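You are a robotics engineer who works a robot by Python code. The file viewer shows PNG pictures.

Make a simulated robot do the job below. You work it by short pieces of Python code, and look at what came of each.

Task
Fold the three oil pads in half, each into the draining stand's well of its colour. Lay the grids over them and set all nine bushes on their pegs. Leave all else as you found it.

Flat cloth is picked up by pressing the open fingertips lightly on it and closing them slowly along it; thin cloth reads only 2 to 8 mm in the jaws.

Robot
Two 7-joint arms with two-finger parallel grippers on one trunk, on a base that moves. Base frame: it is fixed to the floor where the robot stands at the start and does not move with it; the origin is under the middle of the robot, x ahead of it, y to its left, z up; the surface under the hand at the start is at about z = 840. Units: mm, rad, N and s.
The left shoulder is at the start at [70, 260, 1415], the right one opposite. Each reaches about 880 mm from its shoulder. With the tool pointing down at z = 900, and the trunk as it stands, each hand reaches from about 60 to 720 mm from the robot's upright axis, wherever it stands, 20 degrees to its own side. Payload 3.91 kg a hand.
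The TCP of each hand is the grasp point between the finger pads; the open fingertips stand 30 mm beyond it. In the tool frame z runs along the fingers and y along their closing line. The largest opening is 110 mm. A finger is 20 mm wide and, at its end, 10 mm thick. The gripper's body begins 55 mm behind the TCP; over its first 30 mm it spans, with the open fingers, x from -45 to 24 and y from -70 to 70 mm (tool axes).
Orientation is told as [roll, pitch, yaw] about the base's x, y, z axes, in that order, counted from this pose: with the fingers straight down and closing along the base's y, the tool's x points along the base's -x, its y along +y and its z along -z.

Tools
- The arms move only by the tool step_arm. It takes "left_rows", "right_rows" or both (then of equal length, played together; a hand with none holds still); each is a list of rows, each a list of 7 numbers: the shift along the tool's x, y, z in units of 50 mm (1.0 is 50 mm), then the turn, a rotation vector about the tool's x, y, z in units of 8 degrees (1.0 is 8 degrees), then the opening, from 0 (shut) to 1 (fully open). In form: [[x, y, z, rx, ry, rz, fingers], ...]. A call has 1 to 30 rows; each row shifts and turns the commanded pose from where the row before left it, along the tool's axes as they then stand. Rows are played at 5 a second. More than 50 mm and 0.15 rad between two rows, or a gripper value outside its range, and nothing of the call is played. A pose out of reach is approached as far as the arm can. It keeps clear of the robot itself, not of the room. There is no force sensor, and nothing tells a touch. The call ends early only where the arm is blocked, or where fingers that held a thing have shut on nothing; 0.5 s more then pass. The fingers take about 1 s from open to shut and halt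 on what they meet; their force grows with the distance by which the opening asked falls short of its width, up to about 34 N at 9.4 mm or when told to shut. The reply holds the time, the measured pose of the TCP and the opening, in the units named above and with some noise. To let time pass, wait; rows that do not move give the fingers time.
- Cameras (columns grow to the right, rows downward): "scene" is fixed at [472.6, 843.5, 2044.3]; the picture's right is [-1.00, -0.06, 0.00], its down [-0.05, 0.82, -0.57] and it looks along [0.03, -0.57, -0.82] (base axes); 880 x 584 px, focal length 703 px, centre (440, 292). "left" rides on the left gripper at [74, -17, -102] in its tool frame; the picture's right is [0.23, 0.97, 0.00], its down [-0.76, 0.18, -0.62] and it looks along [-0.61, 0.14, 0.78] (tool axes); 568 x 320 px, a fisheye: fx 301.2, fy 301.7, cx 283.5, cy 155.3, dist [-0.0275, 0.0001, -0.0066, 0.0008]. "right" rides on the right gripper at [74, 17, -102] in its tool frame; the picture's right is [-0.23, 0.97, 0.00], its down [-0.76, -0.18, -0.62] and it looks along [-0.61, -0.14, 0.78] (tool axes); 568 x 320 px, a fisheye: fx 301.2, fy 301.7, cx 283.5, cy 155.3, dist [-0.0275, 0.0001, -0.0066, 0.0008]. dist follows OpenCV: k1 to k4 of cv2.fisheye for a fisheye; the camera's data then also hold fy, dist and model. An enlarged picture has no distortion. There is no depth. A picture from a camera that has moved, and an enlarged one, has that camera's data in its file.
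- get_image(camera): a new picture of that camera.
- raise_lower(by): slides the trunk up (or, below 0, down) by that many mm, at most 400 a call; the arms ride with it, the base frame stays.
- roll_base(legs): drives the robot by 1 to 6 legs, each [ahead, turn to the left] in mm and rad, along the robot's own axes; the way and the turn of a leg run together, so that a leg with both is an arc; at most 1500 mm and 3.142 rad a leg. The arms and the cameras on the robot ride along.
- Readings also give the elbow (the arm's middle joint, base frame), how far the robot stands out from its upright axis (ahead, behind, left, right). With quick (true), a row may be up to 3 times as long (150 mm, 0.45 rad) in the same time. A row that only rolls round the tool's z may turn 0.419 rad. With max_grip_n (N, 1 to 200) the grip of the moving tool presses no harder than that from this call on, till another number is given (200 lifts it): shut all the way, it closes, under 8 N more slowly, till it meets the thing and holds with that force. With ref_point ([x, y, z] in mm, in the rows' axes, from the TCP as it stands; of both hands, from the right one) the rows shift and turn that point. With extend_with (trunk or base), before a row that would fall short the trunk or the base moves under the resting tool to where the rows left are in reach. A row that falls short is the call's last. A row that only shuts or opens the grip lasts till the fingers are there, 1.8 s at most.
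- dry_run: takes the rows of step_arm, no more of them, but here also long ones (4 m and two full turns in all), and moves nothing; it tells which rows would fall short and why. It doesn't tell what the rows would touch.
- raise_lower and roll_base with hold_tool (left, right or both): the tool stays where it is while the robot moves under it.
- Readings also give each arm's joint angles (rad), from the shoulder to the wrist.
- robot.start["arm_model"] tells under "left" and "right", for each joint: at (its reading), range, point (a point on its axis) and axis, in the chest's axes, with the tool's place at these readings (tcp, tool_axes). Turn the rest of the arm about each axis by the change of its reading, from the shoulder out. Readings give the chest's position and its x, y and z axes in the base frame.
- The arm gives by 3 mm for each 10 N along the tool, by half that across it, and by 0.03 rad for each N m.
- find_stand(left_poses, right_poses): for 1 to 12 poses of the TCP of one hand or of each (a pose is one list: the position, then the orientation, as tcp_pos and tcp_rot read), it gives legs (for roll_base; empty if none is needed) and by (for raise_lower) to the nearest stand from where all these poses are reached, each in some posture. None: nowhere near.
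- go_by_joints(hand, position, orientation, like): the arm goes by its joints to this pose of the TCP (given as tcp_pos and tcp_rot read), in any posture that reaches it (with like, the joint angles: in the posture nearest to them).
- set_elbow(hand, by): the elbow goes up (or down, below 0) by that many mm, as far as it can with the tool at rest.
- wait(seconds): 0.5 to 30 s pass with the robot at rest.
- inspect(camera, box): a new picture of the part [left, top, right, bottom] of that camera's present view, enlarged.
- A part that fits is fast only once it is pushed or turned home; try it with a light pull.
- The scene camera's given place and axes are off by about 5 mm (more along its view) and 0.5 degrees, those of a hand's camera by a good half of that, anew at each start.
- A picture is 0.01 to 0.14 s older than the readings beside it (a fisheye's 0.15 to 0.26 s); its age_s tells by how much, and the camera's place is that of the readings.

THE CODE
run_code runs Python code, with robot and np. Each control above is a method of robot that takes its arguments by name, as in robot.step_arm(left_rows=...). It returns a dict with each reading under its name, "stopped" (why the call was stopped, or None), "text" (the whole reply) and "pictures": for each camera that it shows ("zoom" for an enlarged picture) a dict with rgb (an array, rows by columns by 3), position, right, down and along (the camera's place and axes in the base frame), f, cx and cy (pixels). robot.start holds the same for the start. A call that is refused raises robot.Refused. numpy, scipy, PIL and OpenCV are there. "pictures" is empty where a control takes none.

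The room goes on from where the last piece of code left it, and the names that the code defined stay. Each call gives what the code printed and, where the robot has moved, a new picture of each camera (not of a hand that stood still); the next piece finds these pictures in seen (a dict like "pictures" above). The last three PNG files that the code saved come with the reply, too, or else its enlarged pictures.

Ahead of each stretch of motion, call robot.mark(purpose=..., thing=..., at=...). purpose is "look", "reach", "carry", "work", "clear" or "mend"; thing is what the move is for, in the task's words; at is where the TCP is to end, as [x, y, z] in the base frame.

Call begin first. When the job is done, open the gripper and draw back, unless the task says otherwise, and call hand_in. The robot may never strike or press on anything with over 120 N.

Request:
begin()

```text
The code runs in /workdir/runs/start0.
time: 0.0
left_tcp_pos: [477.0, 85.2, 969.6]
left_tcp_rot: [0.0, 0.002, 0.002]
left_grip_width: 110.0
left_joint angles: [0.281, -0.15, -0.33, 1.665, -0.113, -1.983, 0.464]
left_elbow: [202.0, 194.0, 1065.0]
right_tcp_pos: [502.3, -286.9, 996.6]
right_tcp_rot: [0.0, -0.002, 0.0]
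right_grip_width: 110.0
right_joint angles: [1.384, 0.658, -1.827, 1.662, -1.213, -0.18, 2.562]
right_elbow: [381.0, -468.0, 1348.0]
trunk travel left (down, up): [-925.0, 15.0]
robot x, y, heading: [-3.0, 0.3, 0.002]
stands out: [570.0, 280.0, 320.0, 540.0]
chest position: [0.2, -0.2, 1414.8]
chest axes: [[1.0, 0.0, -0.0002], [0.0, 1.0, 0.0001], [0.0002, -0.0001, 1.0]]
at 0 s; pictures: scene, right, left
```

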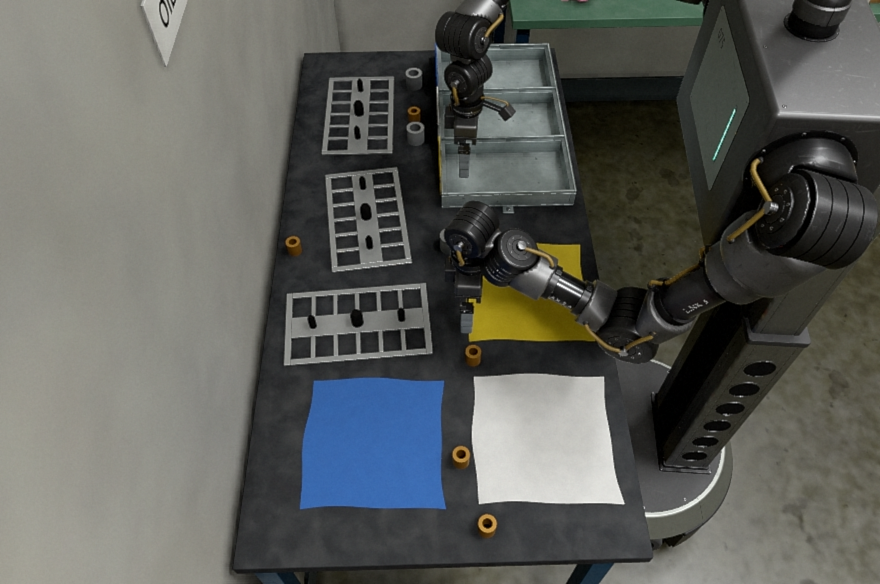

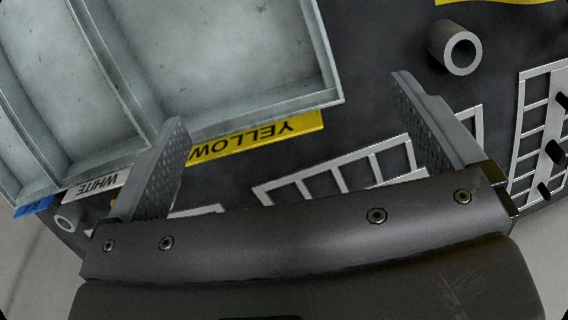

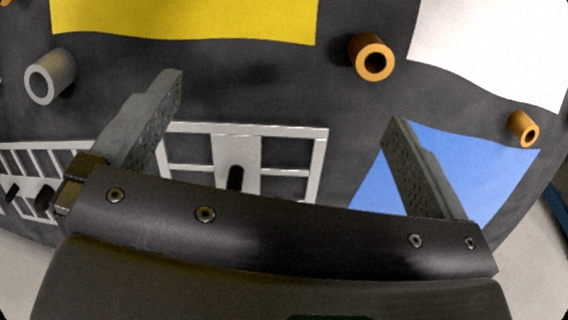

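```python
import json
print(robot.start.keys())
for k,v in robot.start.items():
    if k!='pictures': print(k, v)
for c,p in robot.start['pictures'].items():
    print(c,{k:v for k,v in p.items() if k!='rgb'})
r=robot.inspect(camera='scene',box=[400,20,620,230])
Z1=r['pictures']['zoom']
print({k:v for k,v in Z1.items() if k!='rgb'}, Z1['rgb'].shape)
r=robot.inspect(camera='scene',box=[270,50,470,290])
Z2=r['pictures']['zoom']
r=robot.inspect(camera='scene',box=[270,200,510,400])
Z3=r['pictures']['zoom']
```

```text
dict_keys(['stopped', 'text', 'time', 'left_tcp_pos', 'left_tcp_rot', 'left_grip_width', 'left_joint angles', 'left_elbow', 'right_tcp_pos', 'right_tcp_rot', 'right_grip_width', 'right_joint angles', 'right_elbow', 'trunk travel left (down, up)', 'robot x, y, heading', 'stands out', 'chest position', 'chest axes', 'pictures', 'arm_model'])
stopped None
text time: 0.0
left_tcp_pos: [477.0, 85.2, 969.6]
left_tcp_rot: [0.0, 0.002, 0.002]
left_grip_width: 110.0
left_joint angles: [0.281, -0.15, -0.33, 1.665, -0.113, -1.983, 0.464]
left_elbow: [202.0, 194.0, 1065.0]
right_tcp_pos: [502.3, -286.9, 996.6]
right_tcp_rot: [0.0, -0.002, 0.0]
right_grip_width: 110.0
right_joint angles: [1.384, 0.658, -1.827, 1.662, -1.213, -0.18, 2.562]
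right_elbow: [381.0, -468.0, 1348.0]
trunk travel left (down, up): [-925.0, 15.0]
robot x, y, heading: [-3.0, 0.3, 0.002]
stands out: [570.0, 280.0, 320.0, 540.0]
chest position: [0.2, -0.2, 1414.8]
chest axes: [[1.0, 0.0, -0.0002], [0.0, 1.0, 0.0001], [0.0002, -0.0001, 1.0]]
time 0.0
left_tcp_pos [477.0, 85.2, 969.6]
left_tcp_rot [0.0, 0.002, 0.002]
left_grip_width 110.0
left_joint angles [0.281, -0.15, -0.33, 1.665, -0.113, -1.983, 0.464]
left_elbow [202.0, 194.0, 1065.0]
right_tcp_pos [502.3, -286.9, 996.6]
right_tcp_rot [0.0, -0.002, 0.0]
right_grip_width 110.0
right_joint angles [1.384, 0.658, -1.827, 1.662, -1.213, -0.18, 2.562]
right_elbow [381.0, -468.0, 1348.0]
trunk travel left (down, up) [-925.0, 15.0]
robot x, y, heading [-3.0, 0.3, 0.002]
stands out [570.0, 280.0, 320.0, 540.0]
chest position [0.2, -0.2, 1414.8]
chest axes [[1.0, 0.0, -0.0002], [0.0, 1.0, 0.0001], [0.0002, -0.0001, 1.0]]
arm_model {'left': {'at': [0.281, -0.15045, -0.33022, 1.66522, -0.1131, -1.98304, 0.46461], 'range': [[-1.15192, 2.96706], [-0.40143, 2.56563], [-2.56563, 2.56563], [0.03491, 2.51327], [-1.46608, 1.46608], [-2.00713, 2.00713], [-3.00197, 3.00197]], 'point': [[69.8, 188.0, 0.1], [69.8, 260.4, 0.0], [100.9, 243.3, -107.8], [201.3, 193.7, -349.8], [413.3, 117.3, -286.0], [476.9, 85.7, -255.0], [476.8, 85.6, -310.0]], 'axis': [[0.0, -1.0, 0.0001], [0.9607, 0.0, 0.2775], [-0.2744, 0.1499, 0.9499], [-0.3508, -0.9353, 0.0463], [-0.3576, 0.1795, 0.9165], [-0.4463, -0.8949, 0.0011], [0.0011, 0.0007, 1.0]], 'slides': [False, False, False, False, False, False, False], 'tcp': [476.7, 85.5, -445.0], 'tool_axes': [[-1.0, -0.002, 0.0011], [-0.002, 1.0, -0.0007], [-0.0011, -0.0007, -1.0]]}, 'right': {'at': [1.38474, 0.65747, -1.82701, 1.6619, -1.213, -0.18012, 2.56232], 'range': [[-1.15192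, 2.96706], [-0.40143, 2.56563], [-2.56563, 2.56563], [0.03491, 2.51327], [-1.46608, 1.46608], [-2.00713, 2.00713], [-3.00197, 3.00197]], 'point': [[69.8, -187.6, 0.1], [69.8, -259.9, 0.1], [158.1, -329.3, -16.5], [380.7, -467.4, -66.3], [513.2, -294.3, -151.6], [501.7, -286.7, -227.9], [501.8, -286.7, -282.9]], 'axis': [[0.0, -1.0, 0.0001], [-0.1849, -0.0001, -0.9828], [0.7779, -0.6111, -0.1462], [0.3311, 0.2008, 0.922], [0.8233, -0.5389, -0.1782], [0.5478, 0.8366, 0.001], [0.0014, 0.0003, -1.0]], 'slides': [False, False, False, False, False, False, False], 'tcp': [502.0, -286.6, -417.9], 'tool_axes': [[-1.0, 0.0005, -0.0014], [0.0005, 1.0, 0.0003], [0.0014, 0.0003, -1.0]]}}
scene {'position': array([ 472.6,  843.5, 2044.3]), 'right': array([-0.9981, -0.0609,  0.    ]), 'down': array([-0.05  ,  0.8197, -0.5706]), 'along': array([ 0.0347, -0.5695, -0.8213]), 'f': 702.7, 'cx': 440.0, 'cy': 292.0, 'age_s': 0.091}
right {'position': array([ 428.4, -268.8, 1099.4]), 'right': array([0.228 , 0.9736, 0.0011]), 'down': array([ 0.7599, -0.1786,  0.625 ]), 'along': array([ 0.6087, -0.1417, -0.7806]), 'f': 301.2, 'cx': 283.5, 'cy': 155.3, 'fy': 301.7, 'dist': array([-0.0275,  0.0001, -0.0066,  0.0008]), 'model': 'fisheye', 'age_s': 0.236}
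left {'position': array([ 404.1,   68.7, 1072.5]), 'right': array([-2.290e-01,  9.734e-01, -5.000e-04]), 'down': array([0.7613, 0.1794, 0.6231]), 'along': array([ 0.6066,  0.1422, -0.7822]), 'f': 301.2, 'cx': 283.5, 'cy': 155.3, 'fy': 301.7, 'dist': array([-0.0275,  0.0001, -0.0066,  0.0008]), 'model': 'fisheye', 'age_s': 0.225}
{'position': array([ 472.6,  843.5, 2044.3]), 'right': array([-0.9981, -0.0609,  0.    ]), 'down': array([-0.05  ,  0.8197, -0.5706]), 'along': array([ 0.0347, -0.5695, -0.8213]), 'f': 1954.2, 'cx': 245.3, 'cy': 756.4, 'age_s': 0.091} (584, 880, 3)
at 0 s; pictures: 002_zoom.png, 003_zoom.png, 004_zoom.png
```

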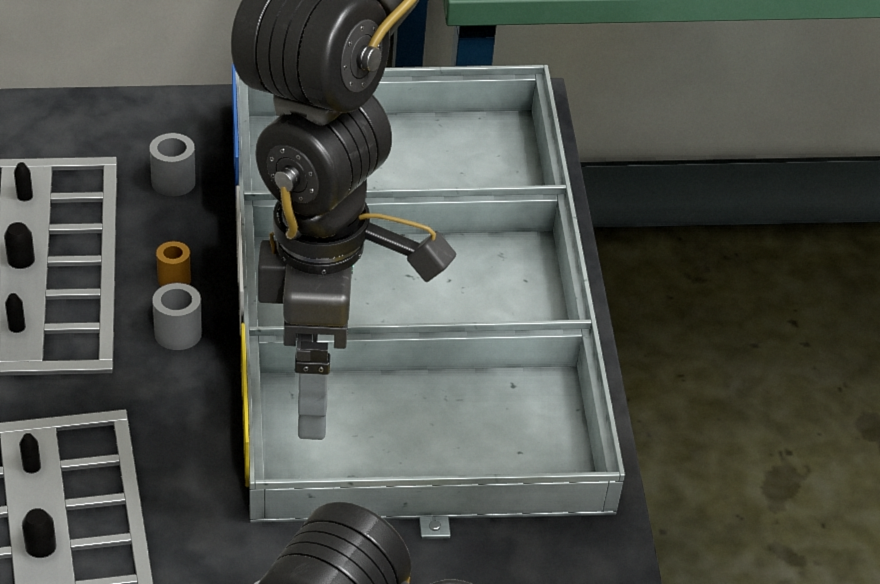

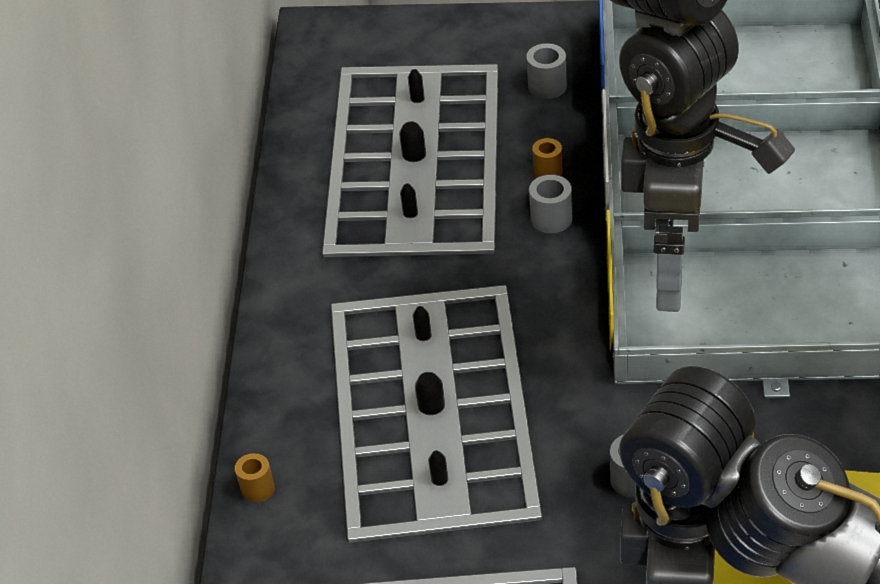

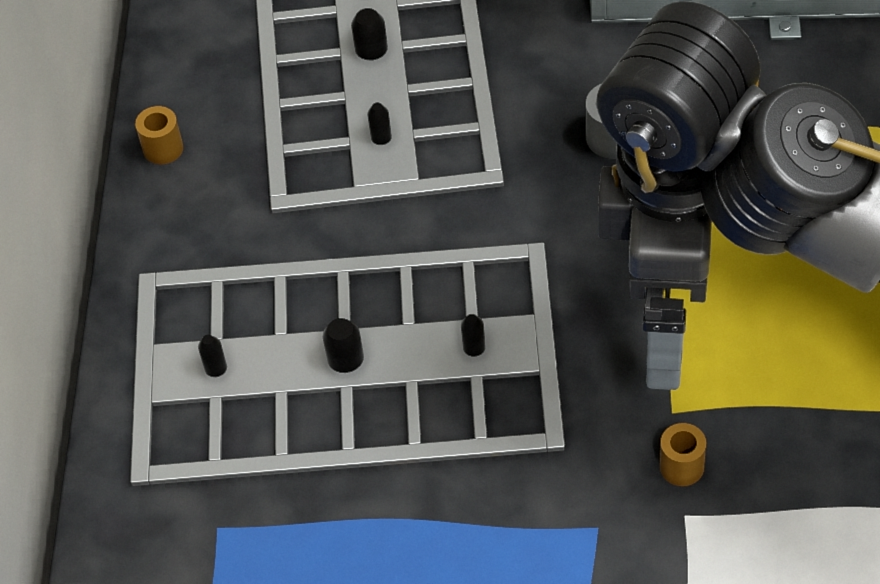

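```python
import cv2
from PIL import Image, ImageDraw
from scipy.spatial.transform import Rotation as Rot
def ray(p,u,v):
    if p.get('model')=='fisheye':
        K=np.array([[p['f'],0,p['cx']],[0,p['fy'],p['cy']],[0,0,1.]])
        x,y=cv2.fisheye.undistortPoints(np.array([[[u,v]]],float),K,np.array(p['dist'],float))[0,0]
    else:
        x=(u-p['cx'])/p['f']; y=(v-p['cy'])/p.get('fy',p['f'])
    d=np.array(p['along'])+x*np.array(p['right'])+y*np.array(p['down'])
    return d/np.linalg.norm(d)
def hit(p,u,v,z):
    d=ray(p,u,v); o=np.array(p['position'],float)
    return o+d*(z-o[2])/d[2]
def proj(p,X):
    X=np.array(X,float)-np.array(p['position'])
    c=np.array([X@p['right'],X@p['down'],X@p['along']])
    if p.get('model')=='fisheye':
        r=np.hypot(c[0],c[1]); th=np.arctan2(r,c[2]); k=p['dist']
        td=th*(1+k[0]*th**2+k[1]*th**4+k[2]*th**6+k[3]*th**8)
        s=td/max(r,1e-9)
        return np.array([p['cx']+p['f']*c[0]*s,p['cy']+p['fy']*c[1]*s])
    return np.array([p['cx']+p['f']*c[0]/c[2],p['cy']+p.get('fy',p['f'])*c[1]/c[2]])
def tri(obs):
    A=np.zeros((3,3));b=np.zeros(3)
    for p,u,v in obs:
        d=ray(p,u,v);M=np.eye(3)-np.outer(d,d);A+=M;b+=M@np.array(p['position'])
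    X=np.linalg.solve(A,b)
    return X,[np.round(proj(p,X)-[u,v],1) for p,u,v in obs]
def zoom(cam,box):
    return robot.inspect(camera=cam,box=list(box))['pictures']['zoom']
def save(p,name,scale=1):
    im=Image.fromarray(p['rgb'] if isinstance(p,dict) else p)
    if scale!=1: im=im.resize((int(im.width*scale),int(im.height*scale)),Image.LANCZOS)
    im.save(name)
np.set_printoptions(precision=1,suppress=True)
S0=robot.start['pictures']['scene'];L0=robot.start['pictures']['left'];R0=robot.start['pictures']['right']
Z4=zoom('scene',[290,350,650,560])
Z5=zoom('scene',[430,190,650,380])
Z6=zoom('left',[0,0,284,160])
```

```text
at 0 s; pictures: 005_zoom.png, 006_zoom.png, 007_zoom.png
```

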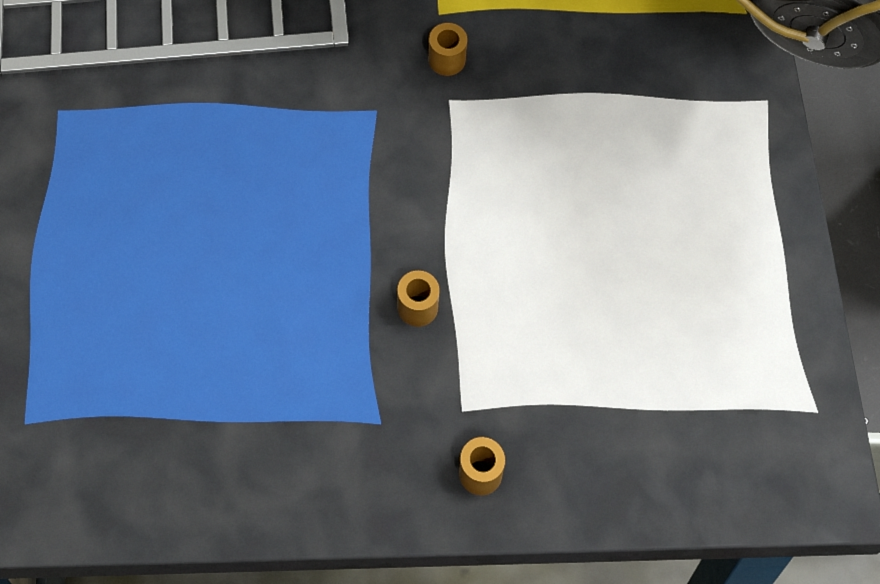

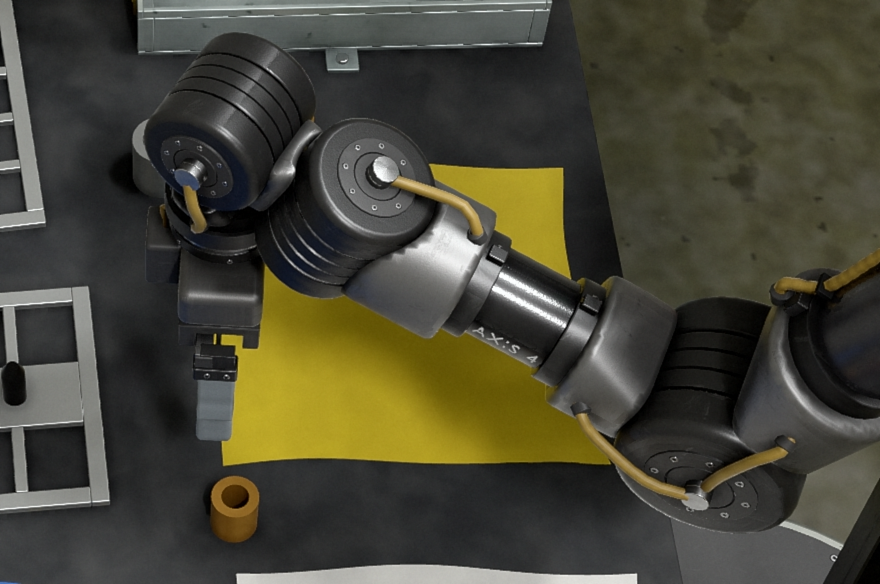

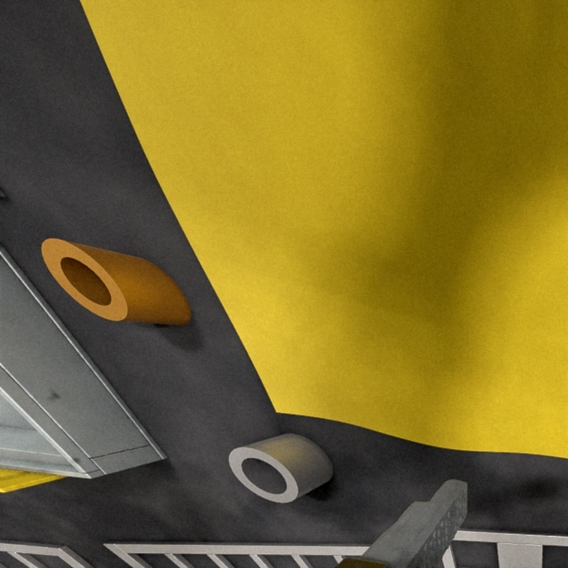

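```python
print({k:v for k,v in Z6.items() if k!='rgb'})
print('blue',[hit(Z4,*q,841) for q in [(58,111),(377,111),(381,424),(25,423)]])
print('white',[hit(Z4,*q,841) for q in [(449,100),(768,100),(818,412),(462,411)]])
print('yellow',[hit(Z5,*q,841) for q in [(563,168),(223,465),(608,464)]], hit(Z6,277,412,841))
print('yellow corner tri', tri([(Z5,223,465),(L0,315,45)]))
print('white corner tri', tri([(Z4,449,100),(L0,407,59)]))
print('blue corner tri', tri([(Z4,377,111),(L0,408,121)]), tri([(Z4,381,424),(L0,539,150)]))
print('bush tri', tri([(Z4,448,38),(L0,374,63)]), tri([(Z4,418,290),(L0,529,135)]))
print('grey tri', tri([(R0,463,53),(L0,39,84)]))
print('grid corner',tri([(Z3,564,447),(L0,329,128)]))
print('table', [hit(S0,*q,840) for q in [(304,53),(560,50),(652,558),(236,568)]])
Z7=zoom('scene',[425,125,590,225])
Z8=zoom('scene',[425,35,575,145])
Z9=zoom('right',[0,0,360,220])
```

```text
{'position': array([ 404.1,   68.7, 1072.5]), 'right': array([-0.2,  1. , -0. ]), 'down': array([0.8, 0.2, 0.6]), 'along': array([ 0.6,  0.1, -0.8]), 'f': 261.9, 'cx': 561.5, 'cy': 561.5, 'age_s': 0.225}
blue [array([752.4, 231. , 841. ]), array([502.7, 215.8, 841. ]), array([485.8, 461.2, 841. ]), array([735.5, 475.7, 841. ])]
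white [array([446.7, 202.6, 841. ]), array([196.1, 187.4, 841. ]), array([178.7, 434. , 841. ]), array([429.3, 448.6, 841. ])]
yellow [array([ 225.4, -135.4,  841. ]), array([457.8, 124.7, 841. ]), array([209.2, 108.7, 841. ])] [ 489.7 -138.4  841. ]
yellow corner tri (array([464.8, 114. , 829.3]), [array([-10.6,  -5.2]), array([ 5.3, -7.5])])
white corner tri (array([453.1, 195.5, 831.2]), [array([-8.2, -2.5]), array([ 3.9, -6.3])])
blue corner tri (array([507.6, 215.7, 845.7]), [array([-6.1, -3.1]), array([ 3.4, -4.5])]) (array([492.7, 457. , 832.3]), [array([-9.3, -2.6]), array([ 2.6, -3.8])])
bush tri (array([457.1, 155.4, 861.4]), [array([-8.9, -3.6]), array([ 5.4, -8.1])]) (array([469.8, 368.5, 862.8]), [array([-7.3, -1.9]), array([ 2.6, -3.8])])
grey tri (array([ 526.5, -132.3,  877.2]), [array([-0.2, -0.6]), array([-0. ,  0.5])])
grid corner (array([536.2, 148.6, 837.9]), [array([-9.3, -7.5]), array([ 5.9, -6.5])])
table [array([ 942.8, -762.6,  840. ]), array([ 244.1, -818.4,  840. ]), array([141.3, 521.2, 840. ]), array([823.7, 578.7, 840. ])]
at 0 s; pictures: 008_zoom.png, 009_zoom.png, 010_zoom.png
```

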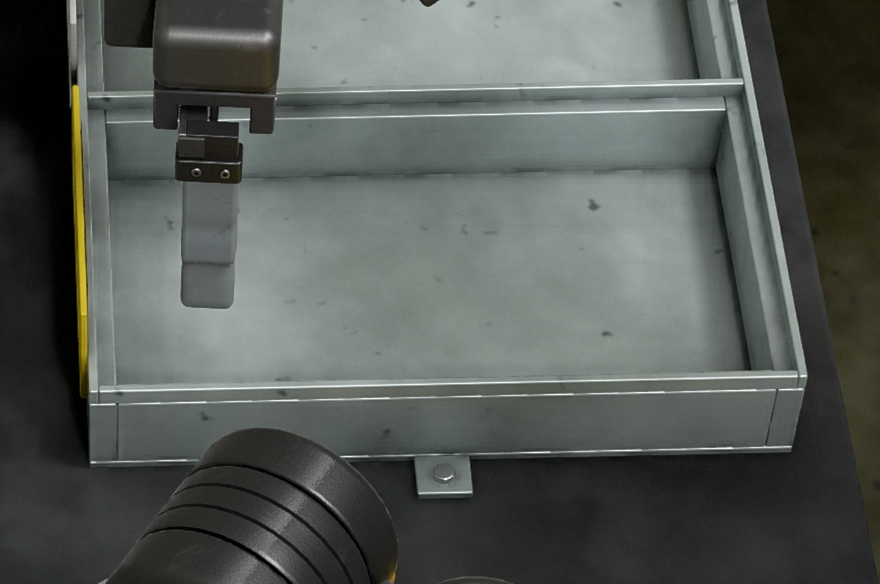

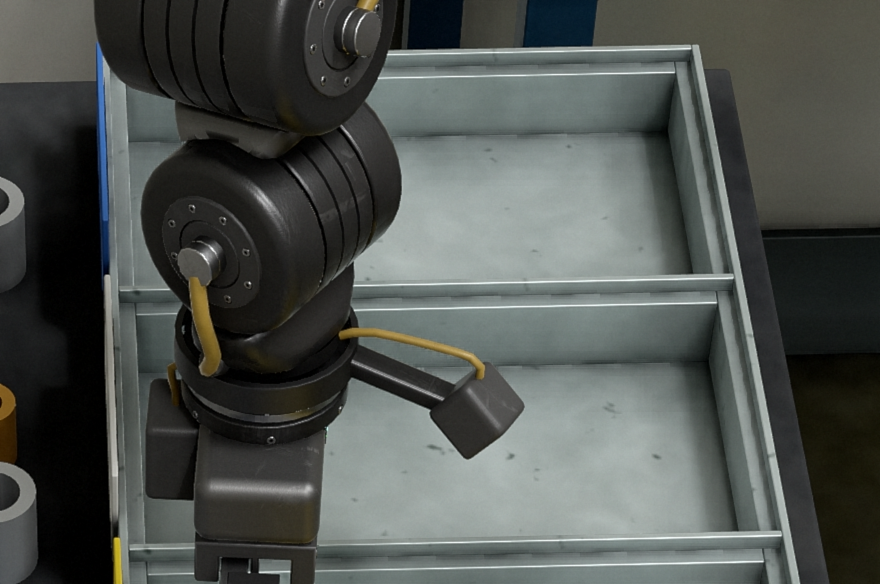

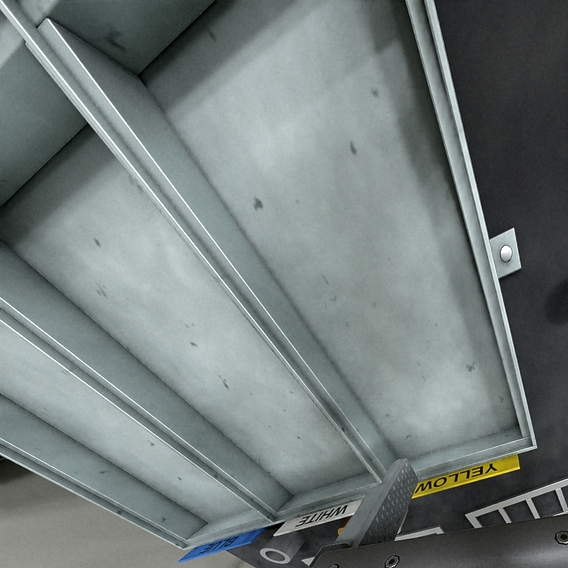

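```python
ZL1=zoom('left',[284,0,568,200])
ZL2=zoom('left',[120,20,340,220])
ZR1=zoom('right',[300,0,568,220])
for z in (ZL1,ZL2,ZR1,Z9): print(z['f'],z['cx'],z['cy'],z['rgb'].shape)
```

```text
238.7 55.9 511.7 (568, 568, 3)
649.6 434.3 383.5 (568, 568, 3)
228.0 78.8 488.8 (568, 568, 3)
228.1 489.1 489.1 (568, 568, 3)
at 0 s; pictures: 011_zoom.png, 012_zoom.png, 013_zoom.png
```

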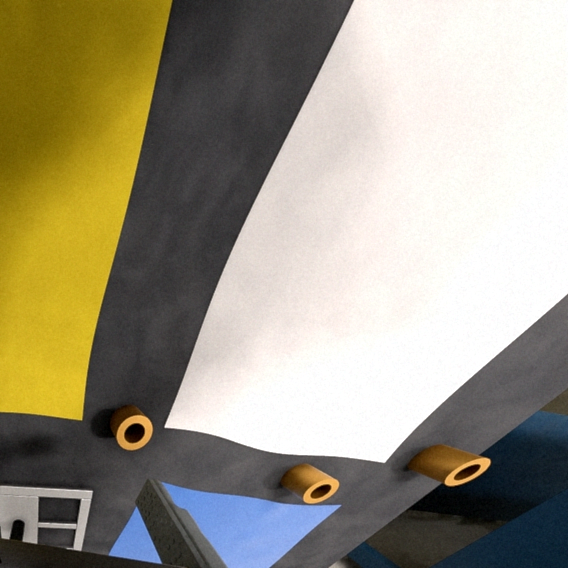

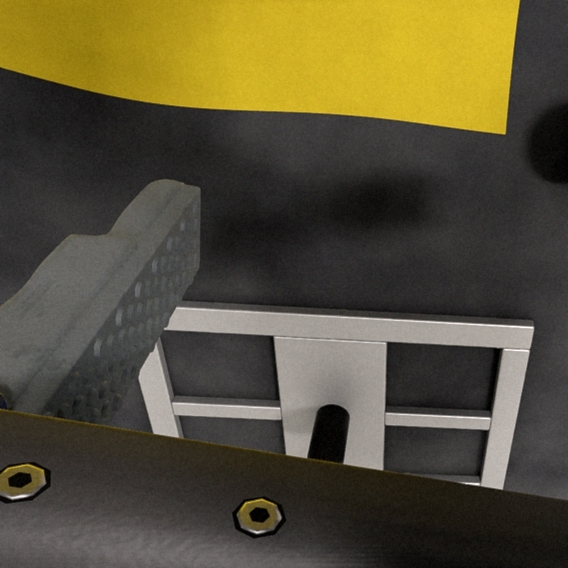

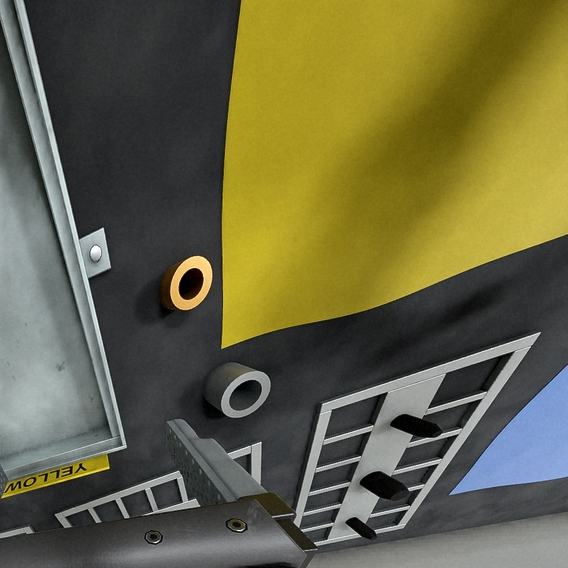

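```python
from scipy.optimize import least_squares
CORR={'scene':np.zeros(6),'left':np.zeros(6),'right':np.zeros(6)}
for z in (S0,Z1,Z2,Z3,Z4,Z5,Z7,Z8): z['cam']='scene'
for z in (L0,Z6,ZL1,ZL2): z['cam']='left'
for z in (R0,Z9,ZR1): z['cam']='right'
def fix(p,corr=None):
    c=(corr or CORR)[p['cam']]
    B=np.array([p['right'],p['down'],p['along']],float).T
    U,_,Vt=np.linalg.svd(B);B=U@Vt
    q=dict(p); q['position']=np.array(p['position'],float)+B@c[:3]
    B2=B@Rot.from_rotvec(np.radians(c[3:])).as_matrix()
    q['right'],q['down'],q['along']=B2.T
    return q
def zoom(cam,box):
    z=robot.inspect(camera=cam,box=[int(round(b)) for b in box])['pictures']['zoom']; z['cam']=cam; return z
def sub(p,u,v,w=4):
    g=cv2.cvtColor(p['rgb'],cv2.COLOR_RGB2GRAY).astype(np.float32)
    c=cv2.cornerSubPix(g,np.array([[[u,v]]],np.float32),(w,w),(-1,-1),(3,40,0.01))[0,0]
    return (p,float(c[0]),float(c[1])) if np.hypot(c[0]-u,c[1]-v)<3 else (p,u,v)
PTS={
'y++':([sub(Z5,223,465),sub(ZL2,505,134),sub(ZL1,82,420)],1),
'y+-':([sub(Z6,277,412),sub(ZR1,221,349)],1),
'w+-':([sub(Z4,449,100),sub(ZL1,165,428)],1),
'w++':([sub(Z4,462,411),sub(ZL1,385,462)],1),
'b--':([sub(Z4,377,111),sub(ZL1,162,483)],1),
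'b-+':([sub(Z4,381,424),sub(ZL1,341,505)],1),
'b+-':([sub(Z4,58,111),sub(ZR1,449,494)],1),
'oA':([(Z4,448,38),(ZL1,134,431)],'b'),
'oB':([(Z4,418,290),(ZL1,321,490)],'b'),
'oC':([(Z4,483,459),(ZL1,467,471)],'b'),
'gA':([(Z6,263,474),(ZR1,245,394)],None),
'oD':([(Z6,86,280),(ZR1,191,284)],'b'),
'bolt':([(Z7,444,470),(Z9,506,253),(ZR1,95,253)],None),
'g1-+':([(Z3,564,446),(ZL2,533,325),(ZR1,540,333)],None),
'g1--':([(Z3,544,243),(ZR1,322,403)],None),
's++':([(Z7,88,385),(ZR1,127,447),(Z9,536,446)],None),
'st1':([(Z7,594,204),(Z9,258,203)],None),
'st2':([(Z7,606,333),(Z9,353,148)],None),
}
def BA(PTS,verbose=True,extra=None):
    names=list(PTS)
    X0=np.array([tri([(fix(p),u,v) for p,u,v in PTS[n][0]])[0] for n in names])
    x0=np.r_[CORR['scene'],CORR['left'],CORR['right'],840,875,X0.ravel()]
    def res(x):
        c={'scene':x[:6],'left':x[6:12],'right':x[12:18]};X=x[20:].reshape(-1,3);r=[]
        cache={}
        for n,P in zip(names,X):
            for p,u,v in PTS[n][0]:
                if id(p) not in cache: cache[id(p)]=fix(p,c)
                r+=list((proj(cache[id(p)],P)-[u,v])/1.0)
            t=PTS[n][1]
            if t=='b': r.append((P[2]-x[19])/0.3)
            elif t is not None: r.append((P[2]-x[18]-t)/0.7)
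        r+=list(x[:6]/[4,4,7,.4,.4,.4]);r+=list(x[6:12]/[2,2,3,.25,.25,.25]);r+=list(x[12:18]/[2,2,3,.25,.25,.25])
        r.append((x[18]-840)/4)
        if extra: r+=list(extra(c,x))
        return np.array(r)
    s=least_squares(res,x0,loss='soft_l1');x=s.x
    CORR.update({'scene':x[:6],'left':x[6:12],'right':x[12:18]})
    with np.printoptions(precision=2):
        print(CORR,'table',x[18],'bushtop',x[19],'cost',s.cost)
    out={n:P for n,P in zip(names,x[20:].reshape(-1,3))}
    if verbose:
        for n in names: print(n,out[n],[np.round(proj(fix(p),out[n])-[u,v],1) for p,u,v in PTS[n][0]])
    return out
W=BA(PTS)
```

```text
{'scene': array([-1.63, -0.05, -0.14,  0.5 , -0.43, -0.23]), 'left': array([-0.37,  0.66,  0.34, -0.01,  0.08,  0.16]), 'right': array([-0.04, -1.04, -1.29, -0.01,  0.05, -0.1 ])} table 839.4888131980006 bushtop 870.3272578292153 cost 22.722052940919774
y++ [470.7 109.9 840.2] [array([-0.5, -1. ]), array([ 0.3, -0.2]), array([0.3, 0.1])]
y+- [ 490.3 -139.6  840.1] [array([-0.4, -0.1]), array([0.8, 0.4])]
w+- [458.9 188.9 840.5] [array([-0. ,  0.1]), array([-0.1, -0.1])]
w++ [439.4 437.3 840.8] [array([-0. ,  0.2]), array([-0.3, -0.4])]
b-- [515.1 204.  841.7] [array([-0.3,  1.6]), array([-11. ,  -3.5])]
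b-+ [496.  449.5 840. ] [array([-0.1, -0.4]), array([0.8, 0.4])]
b+- [765.9 218.7 840.5] [array([0.2, 0.2]), array([-0.2,  0.5])]
oA [461.3 150.4 870.3] [array([0.6, 0.3]), array([-0.4,  0.5])]
oB [474.3 361.3 870.3] [array([0.6, 0.2]), array([-0.4,  0.6])]
oC [424.5 478.8 870.3] [array([ 0.1, -0.1]), array([0.2, 0.4])]
gA [ 524.3 -131.8  878.7] [array([ 0. , -0.1]), array([0. , 0.1])]
oD [ 432.9 -183.6  870.4] [array([0. , 0.2]), array([-0.3, -0.4])]
bolt [ 397.6 -248.2  843. ] [array([-0.8,  0. ]), array([-0.5, -0.3]), array([ 0.2, -0.5])]
g1-+ [541.9 143.7 844.4] [array([-0.4, -0.4]), array([0.3, 0. ]), array([-0.2, -0.7])]
g1-- [568.9 -24.9 843.3] [array([-0.2, -0.1]), array([ 0. , -0.4])]
s++ [ 549.8 -246.2  887.2] [array([0.4, 0.3]), array([-0.8,  0.2]), array([0.5, 1.5])]
st1 [ 330.7 -420.2  837.4] [array([ 0.1, -0.1]), array([0.1, 0. ])]
st2 [ 326.3 -337.7  839.2] [array([ 0.4, -0.2]), array([0.4, 0.2])]
at 0 s; pictures: none, as the robot has not moved
```

```python
del PTS['b--']
W=BA(PTS,False)
def H(p,u,v,z): return hit(fix(p),u,v,z)
def T(*obs): return tri([(fix(p),u,v) for p,u,v in obs])
print('blue',[H(Z4,*q,840.5) for q in [(58,111),(377,111),(381,424),(25,423)]])
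print('white',[H(Z4,*q,840.5) for q in [(449,100),(768,100),(818,412),(462,411)]])
print('yellow',[H(Z5,*q,840.5) for q in [(563,168),(223,465),(608,464)]], W['y+-'])
print('table', [H(S0,*q,840) for q in [(304,53),(560,50),(652,558),(236,568)]])
print('grid1',[H(Z3,*q,844) for q in [(140,274),(544,243),(564,446),(131,482)]])
print('grid2',[H(Z2,*q,844) for q in [(332,304),(506,286),(540,516),(348,538)]])
print('grid3',[H(Z2,*q,844) for q in [(341,68),(497,65),(494,249),(323,253)]])
print('stand bottom',[H(Z7,*q,840) for q in [(89,467),(793,452)]])
for zt in (885,890,895): print('stand top',zt,[H(Z7,*q,zt) for q in [(88,386),(806,375)]],[H(Z8,*q,zt) for q in [(699,45)]])
print('bush',H(Z3,157,121,870.3),H(Z2,547,147,870.3),H(Z2,546,55,878.7),H(Z2,550,188,878.7))
ZA=zoom('scene',[540,160,590,215]);ZB=zoom('scene',[425,165,480,215]);ZC=zoom('scene',[280,275,440,375])
```

```text
{'scene': array([-1.65, -0.05,  0.19,  0.51, -0.42, -0.23]), 'left': array([-0.28,  0.64,  0.25, -0.03,  0.06,  0.15]), 'right': array([-0.09, -0.91, -1.31,  0.01,  0.05, -0.1 ])} table 839.2382851301812 bushtop 870.4258067849987 cost 7.742093003833273
blue [array([765.5, 219.2, 840.5]), array([514.5, 202.5, 840.5]), array([495.6, 449.7, 840.5]), array([746.2, 465.9, 840.5])]
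white [array([458.3, 188.9, 840.5]), array([206.8, 172.2, 840.5]), array([188. , 420.5, 840.5]), array([439. , 436.7, 840.5])]
yellow [array([ 238.1, -154.1,  840.5]), array([470. , 110.2, 840.5]), array([220.4,  92.9, 840.5])] [ 490.3 -139.7  839.9]
table [array([ 968.2, -790.8,  840. ]), array([ 261.2, -849.1,  840. ]), array([150.2, 508. , 840. ]), array([833.7, 570.2, 840. ])]
grid1 [array([855.1,  21.9, 844. ]), array([568.7, -24.5, 844. ]), array([541.6, 143.5, 844. ]), array([828.2, 190.4, 844. ])]
grid2 [array([ 831.1, -325.8,  844. ]), array([ 664.2, -361.3,  844. ]), array([604.4, -78.8, 844. ]), array([770.6, -43.4, 844. ])]
grid3 [array([ 879.6, -683.2,  844. ]), array([ 709.3, -699.2,  844. ]), array([ 681.5, -412.2,  844. ]), array([ 851.6, -395.5,  844. ])]
stand bottom [array([ 549.3, -243.1,  840. ]), array([ 247.1, -271.5,  840. ])]
stand top 885 [array([ 550., -248.,  885.]), array([ 248.3, -274. ,  885. ])] [array([ 298.4, -812.5,  885. ])]
stand top 890 [array([ 549.7, -243.3,  890. ]), array([ 249.3, -269.2,  890. ])] [array([ 299.2, -805.4,  890. ])]
stand top 895 [array([ 549.4, -238.6,  895. ]), array([ 250.3, -264.3,  895. ])] [array([ 299.9, -798.2,  895. ])]
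bush [861.  -97.8 870.3] [ 638.6 -537.2  870.3] [ 651.8 -674.7  878.7] [ 628.9 -466.2  878.7]
at 0 s; pictures: 014_zoom.png, 015_zoom.png, 016_zoom.png
```

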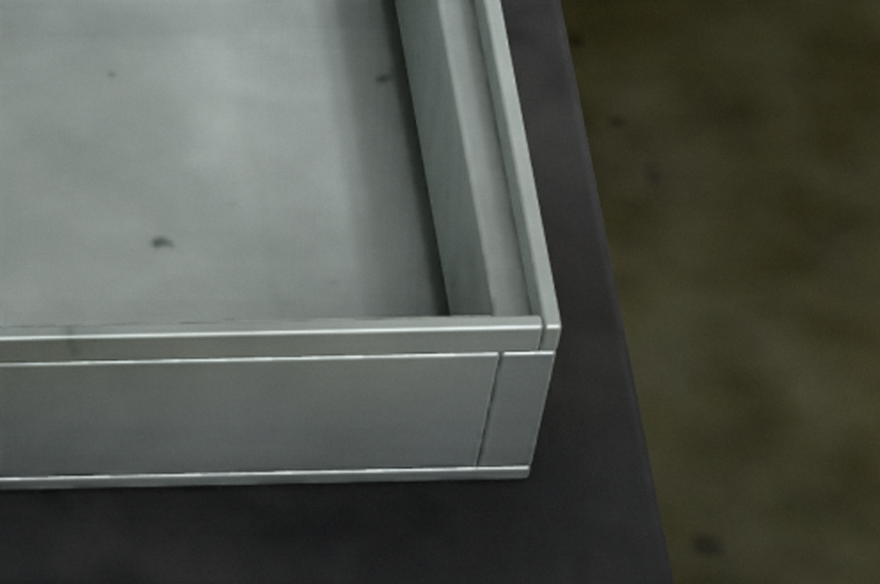

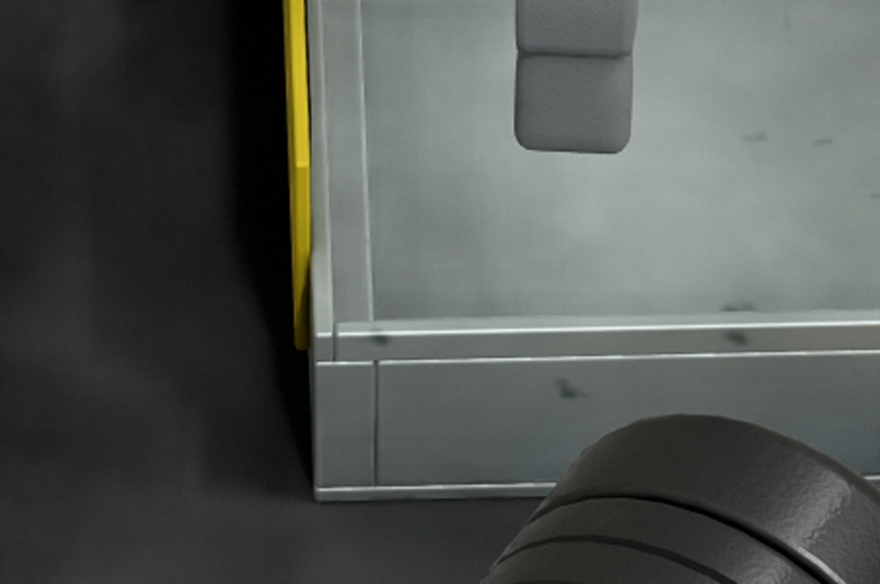

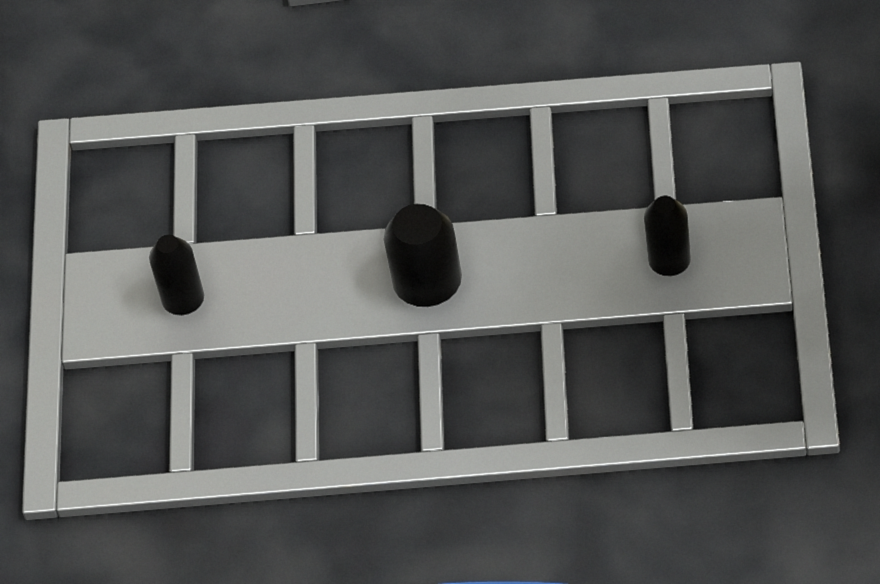

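```python
ZD=zoom('scene',[540,300,880,584]);ZE=zoom('scene',[430,0,800,200])
for z in (150,200,250,300): print(z,[H(S0,*q,z) for q in [(732,455),(650,540),(655,362),(660,468),(712,468),(655,400)]])
print(robot.find_stand(left_poses=[[445,-17,870,0,0,0.06],[500,-380,875,0,0,0.09]],right_poses=[[265,-28,870,0,0,0.06],[320,-396,875,0,0,0.09]]))
```

```text
150 [array([-291.,   16.,  150.]), array([-35.1, 269.8, 150. ]), array([-106.1, -273.9,  150. ]), array([-83.5,  68.3, 150. ]), array([-228.6,   58.5,  150. ]), array([ -92.2, -143.3,  150. ])]
200 [array([-270.8,   37.8,  200. ]), array([-21.6, 284.9, 200. ]), array([ -90.8, -244.4,  200. ]), array([-68.8,  88.8, 200. ]), array([-210.1,   79.3,  200. ]), array([ -77.3, -117.2,  200. ])]
250 [array([-250.6,   59.6,  250. ]), array([ -8.2, 300.1, 250. ]), array([ -75.5, -214.9,  250. ]), array([-54. , 109.2, 250. ]), array([-191.5,  100. ,  250. ]), array([-62.3, -91.2, 250. ])]
300 [array([-230.4,   81.5,  300. ]), array([  5.3, 315.2, 300. ]), array([ -60.2, -185.4,  300. ]), array([-39.3, 129.7, 300. ]), array([-173. ,  120.7,  300. ]), array([-47.3, -65.1, 300. ])]
{'stopped': None, 'text': 'legs: [[0.0, 1.107], [167.7, 0.0], [0.0, -2.154]]\nby: -200.0', 'legs': [[0.0, 1.107], [167.7, 0.0], [0.0, -2.154]], 'by': -200.0, 'pictures': {}}
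at 0 s; pictures: scene, 017_zoom.png, 018_zoom.png
```

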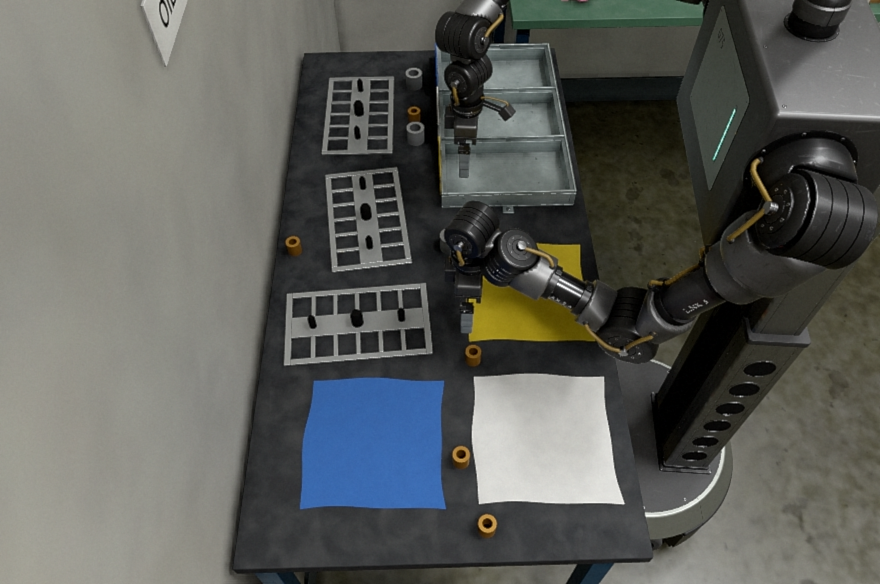

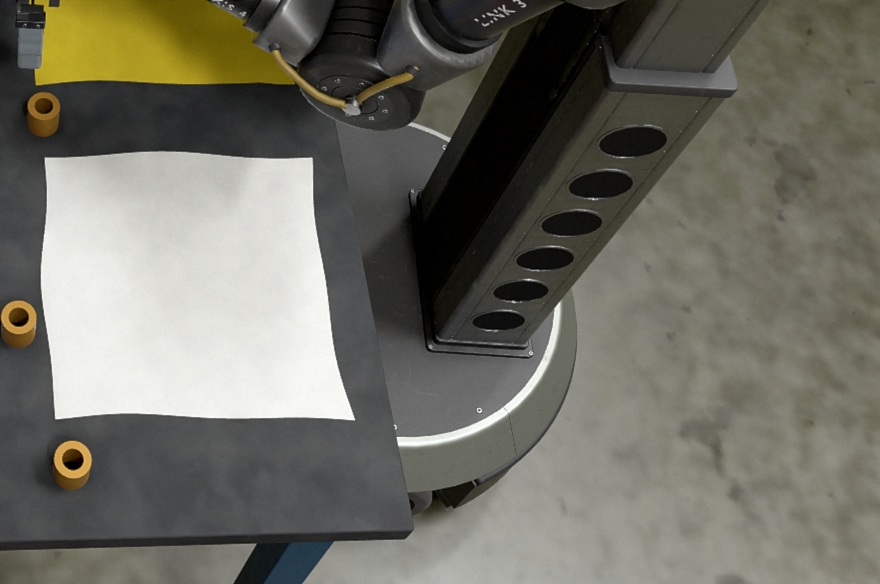

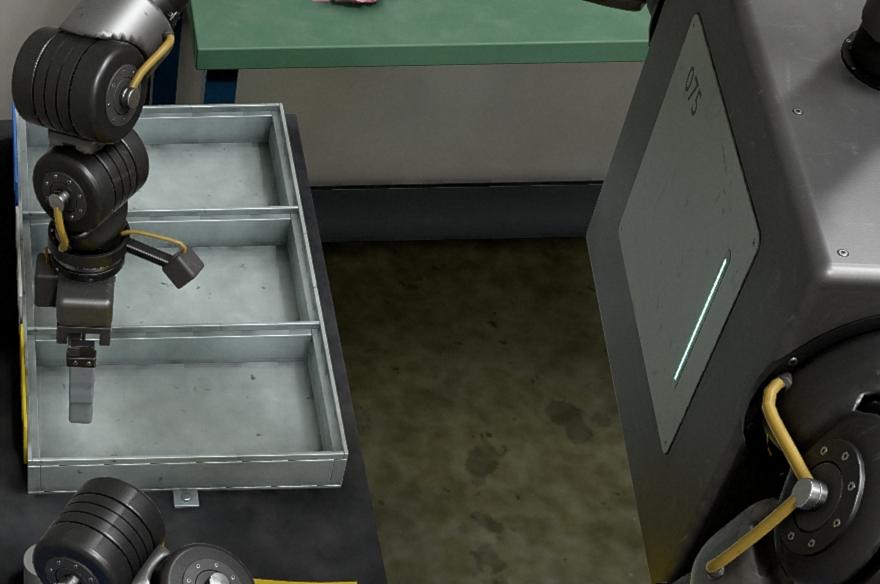

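```python
AM=robot.start['arm_model']
RB=np.diag([-1.,1,-1])
def Rrpy(r): return Rot.from_euler('xyz',r).as_matrix()@RB
def rpyR(R): return Rot.from_matrix(R@RB).as_euler('xyz')
def Rz(a): return Rot.from_euler('z',a).as_matrix()
def rod(a,t):
    K=np.array([[0,-a[2],a[1]],[a[2],0,-a[0]],[-a[1],a[0],0]]);return np.eye(3)+np.sin(t)*K+(1-np.cos(t))*K@K
MD={h:dict(at=np.array(m['at']),rg=np.array(m['range']),pt=np.array(m['point']),ax=np.array(m['axis'])/np.linalg.norm(m['axis'],axis=1)[:,None],tcp=np.array(m['tcp']),R=Rot.from_matrix(np.array(m['tool_axes']).T).as_matrix()) for h,m in AM.items()}
def fk(h,q):
    m=MD[h];R=np.eye(3);t=np.zeros(3);P=[];A=[]
    for i in range(7):
        P.append(R@m['pt'][i]+t);A.append(R@m['ax'][i])
        Ri=rod(m['ax'][i],q[i]-m['at'][i]);t=t+R@(m['pt'][i]-Ri@m['pt'][i]);R=R@Ri
    return R@m['tcp']+t,R@m['R'],np.array(P),np.array(A)
def ik(h,p,R,q0,it=80,center=0.0):
    m=MD[h];q=np.array(q0,float);lo,hi=m['rg'].T;mid=(lo+hi)/2;half=(hi-lo)/2
    for k in range(it):
        pp,RR,P,A=fk(h,q);e=np.r_[(p-pp)/300,Rot.from_matrix(R@RR.T).as_rotvec()]
        J=np.vstack([np.cross(A,pp-P).T/300,A.T])
        Ji=J.T@np.linalg.inv(J@J.T+1e-3*np.eye(6));dq=Ji@e
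        if center and k<it-15:
            s=(q-mid)/half; dq+=(np.eye(7)-Ji@J)@(-center*s**5)
        n=np.abs(dq).max()
        if n>0.3:dq*=0.3/n
        q=np.clip(q+dq,lo,hi)
        if not center and np.linalg.norm(e)<1e-4:break
    pp,RR,P,A=fk(h,q)
    return q,np.linalg.norm(p-pp)+300*np.linalg.norm(Rot.from_matrix(R@RR.T).as_rotvec()),P
def chest(st,p,R):
    x,y,hd,zc=st;return Rz(-hd)@(np.array(p,float)-[x,y,zc]),Rz(-hd)@R
rng=np.random.default_rng(0)
def sols(h,st,p,rpy,n=8):
    pc,Rc=chest(st,p,Rrpy(rpy));out=[];m=MD[h]
    for k in range(n):
        q0=m['at'] if k==0 else m['rg'][:,0]+(0.15+0.7*rng.random(7))*(m['rg'][:,1]-m['rg'][:,0])
        q,e,P=ik(h,pc,Rc,q0,60,0.3)
        if e<2 and not any(np.abs(q-o[0]).max()<0.3 for o in out):
            mg=np.minimum(q-m['rg'][:,0],m['rg'][:,1]-q).min();out.append((q,mg,P[3]))
    return sorted(out,key=lambda o:-o[1])
def show(h,st,p,rpy):
    s=sols(h,st,p,rpy)
    with np.printoptions(precision=2):
        print(h,p,'NONE' if not s else '')
        for q,mg,el in s[:3]: print('    ',q,'margin %.2f'%mg,'elbow',np.round(el))
d=np.radians
for st in [(0,0,d(-45),1415),(0,0,d(-45),1300)]:
    print('stand',st)
    show('left',st,[445,-17,870],[0,0,.06]);show('left',st,[500,-380,875],[0,0,.09]);show('left',st,[500,-300,1070],[0,0,.09])
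    show('right',st,[265,-28,870],[0,0,.06]);show('right',st,[320,-396,875],[0,0,.09]);show('right',st,[320,-300,1070],[0,0,.09])
```

```text
stand (0, 0, np.float64(-0.7853981633974483), 1415)
left [445, -17, 870] 
     [-0.21  0.09 -0.06  1.94  0.45 -1.75  0.47] margin 0.26 elbow [  22.  293. -375.]
     [ 1.01  0.8  -1.93  1.92 -0.93 -0.61 -2.88] margin 0.12 elbow [ 306.  512. -159.]
left [500, -380, 875] 
     [ 0.76 -0.18 -0.26  0.56 -0.22 -1.33  1.4 ] margin 0.22 elbow [ 348.  185. -247.]
     [ 0.76 -0.27 -0.15  0.52  0.34 -1.3   0.84] margin 0.13 elbow [ 343.  154. -242.]
     [ 1.15 -0.28  2.53  0.27  0.63  0.74 -1.3 ] margin 0.04 elbow [ 395.  173. -175.]
left [500, -300, 1070] NONE
right [265, -28, 870] 
     [ 0.09 -0.3  -1.13  1.35 -0.47 -1.67  0.77] margin 0.11 elbow [ 115. -123. -351.]
right [320, -396, 875] 
     [ 1.07  0.04 -1.67  1.01 -1.19 -0.36  1.62] margin 0.27 elbow [ 400. -244. -186.]
right [320, -300, 1070] 
     [ 1.61 -0.07 -1.92  1.68 -1.21 -0.    2.44] margin 0.25 elbow [ 445. -205.    4.]
stand (0, 0, np.float64(-0.7853981633974483), 1300)
left [445, -17, 870] NONE
left [500, -380, 875] 
     [ 1.5  -0.09 -2.3   0.87 -0.94  0.38 -2.73] margin 0.27 elbow [442. 205. -47.]
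     [ 0.69 -0.2  -0.31  1.05  0.24 -1.77  1.  ] margin 0.20 elbow [ 328.  177. -265.]
     [ 0.73 -0.21 -0.4   0.98  0.65 -1.76  0.67] margin 0.19 elbow [ 336.  169. -255.]
left [500, -300, 1070] NONE
right [265, -28, 870] NONE
right [320, -396, 875] 
     [ 1.4   0.08 -1.9   1.41 -1.21 -0.11  2.03] margin 0.26 elbow [ 442. -261.  -73.]
     [ 0.41 -0.16 -0.46  1.55  0.11 -1.98 -0.5 ] margin 0.02 elbow [ 242. -187. -330.]
right [320, -300, 1070] 
     [ 1.9  -0.05 -1.88  1.8  -1.18  0.25  2.54] margin 0.29 elbow [ 429. -212.  113.]
at 0 s; pictures: none, as the robot has not moved
```

```python
def rodv(a,t):
    K=np.array([[0,-a[2],a[1]],[a[2],0,-a[0]],[-a[1],a[0],0]]);return np.eye(3)+np.sin(t)[:,None,None]*K+(1-np.cos(t))[:,None,None]*(K@K)
def sample(h,N):
    m=MD[h];lo,hi=m['rg'].T
    q=lo[:4]+rng.random((N,4))*(hi-lo)[:4]
    R=np.tile(np.eye(3),(N,1,1));t=np.zeros((N,3))
    def step(R,t,i,qi):
        Ri=rodv(m['ax'][i],qi-m['at'][i]);t=t+np.einsum('nij,nj->ni',R,m['pt'][i]-Ri@m['pt'][i]);return R@Ri,t
    for i in range(4):
        if i==3: el=R@m['pt'][3]+t
        R,t=step(R,t,i,q[:,i])
    a5=R@m['ax'][4];a6=R@m['ax'][5];zd=np.array([0,0,-1.])
    c=np.cross(a5,zd);c/=np.linalg.norm(c,axis=1)[:,None]
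    d5=np.arctan2((np.cross(a6,c)*a5).sum(1),(a6*c).sum(1));q5=(m['at'][4]+d5+np.pi/2)%np.pi-np.pi/2
    R,t=step(R,t,4,q5);a6=R@m['ax'][5];z=R@m['R'][:,2]
    q6=m['at'][5]+np.arctan2((np.cross(z,zd)*a6).sum(1),z@zd);q6=(q6+np.pi)%(2*np.pi)-np.pi
    R,t=step(R,t,5,q6);p=R@m['tcp']+t
    Q=np.c_[q,q5,q6];mg=np.minimum(Q-lo[:6],hi[:6]-Q).min(1);ok=(mg>0)&(p[:,2]<-150)&(p[:,0]>0)
    return Q[ok],p[ok],mg[ok],el[ok]
parts=[sample('left',500000) for _ in range(8)]
Qs,Ps,Ms,Es=[np.concatenate([a[i] for a in parts]) for i in range(4)]
print(len(Qs))
tiles=[]
for name,sel in (('down',Qs[:,5]<-1.2),('out',(Qs[:,5]>=-1.2)&(Qs[:,2]<0)&(Qs[:,5]<1.2))):
    row=[]
    for z in (-280,-350,-420,-490,-550):
        s=sel&(np.abs(Ps[:,2]-z)<12)&(Es[:,1]>130)
        G=np.zeros((40,60));ix=(Ps[s,0]/20).astype(int);iy=((Ps[s,1]+300)/20).astype(int);k=(ix<40)&(iy>=0)&(iy<60)
        np.maximum.at(G,(ix[k],iy[k]),Ms[s][k])
        im=cv2.applyColorMap((np.clip(G/0.5,0,1)*255).astype(np.uint8),cv2.COLORMAP_JET)[...,::-1].copy();im[G==0]=0
        im=cv2.resize(im[::-1,::-1],None,fx=6,fy=6,interpolation=0)
        for x in range(0,800,200): im[239-int(x*.3)]=255
        for y in range(-200,900,200): im[:,359-int((y+300)*.3)]=255 if y==0 else 130
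        cv2.putText(im,f'{name} {z}',(5,15),0,0.5,(255,255,255));row.append(im)
    tiles.append(np.vstack(row))
save(np.hstack(tiles),'reach.png')
```

```text
1062210
at 0 s; pictures: reach.png
```

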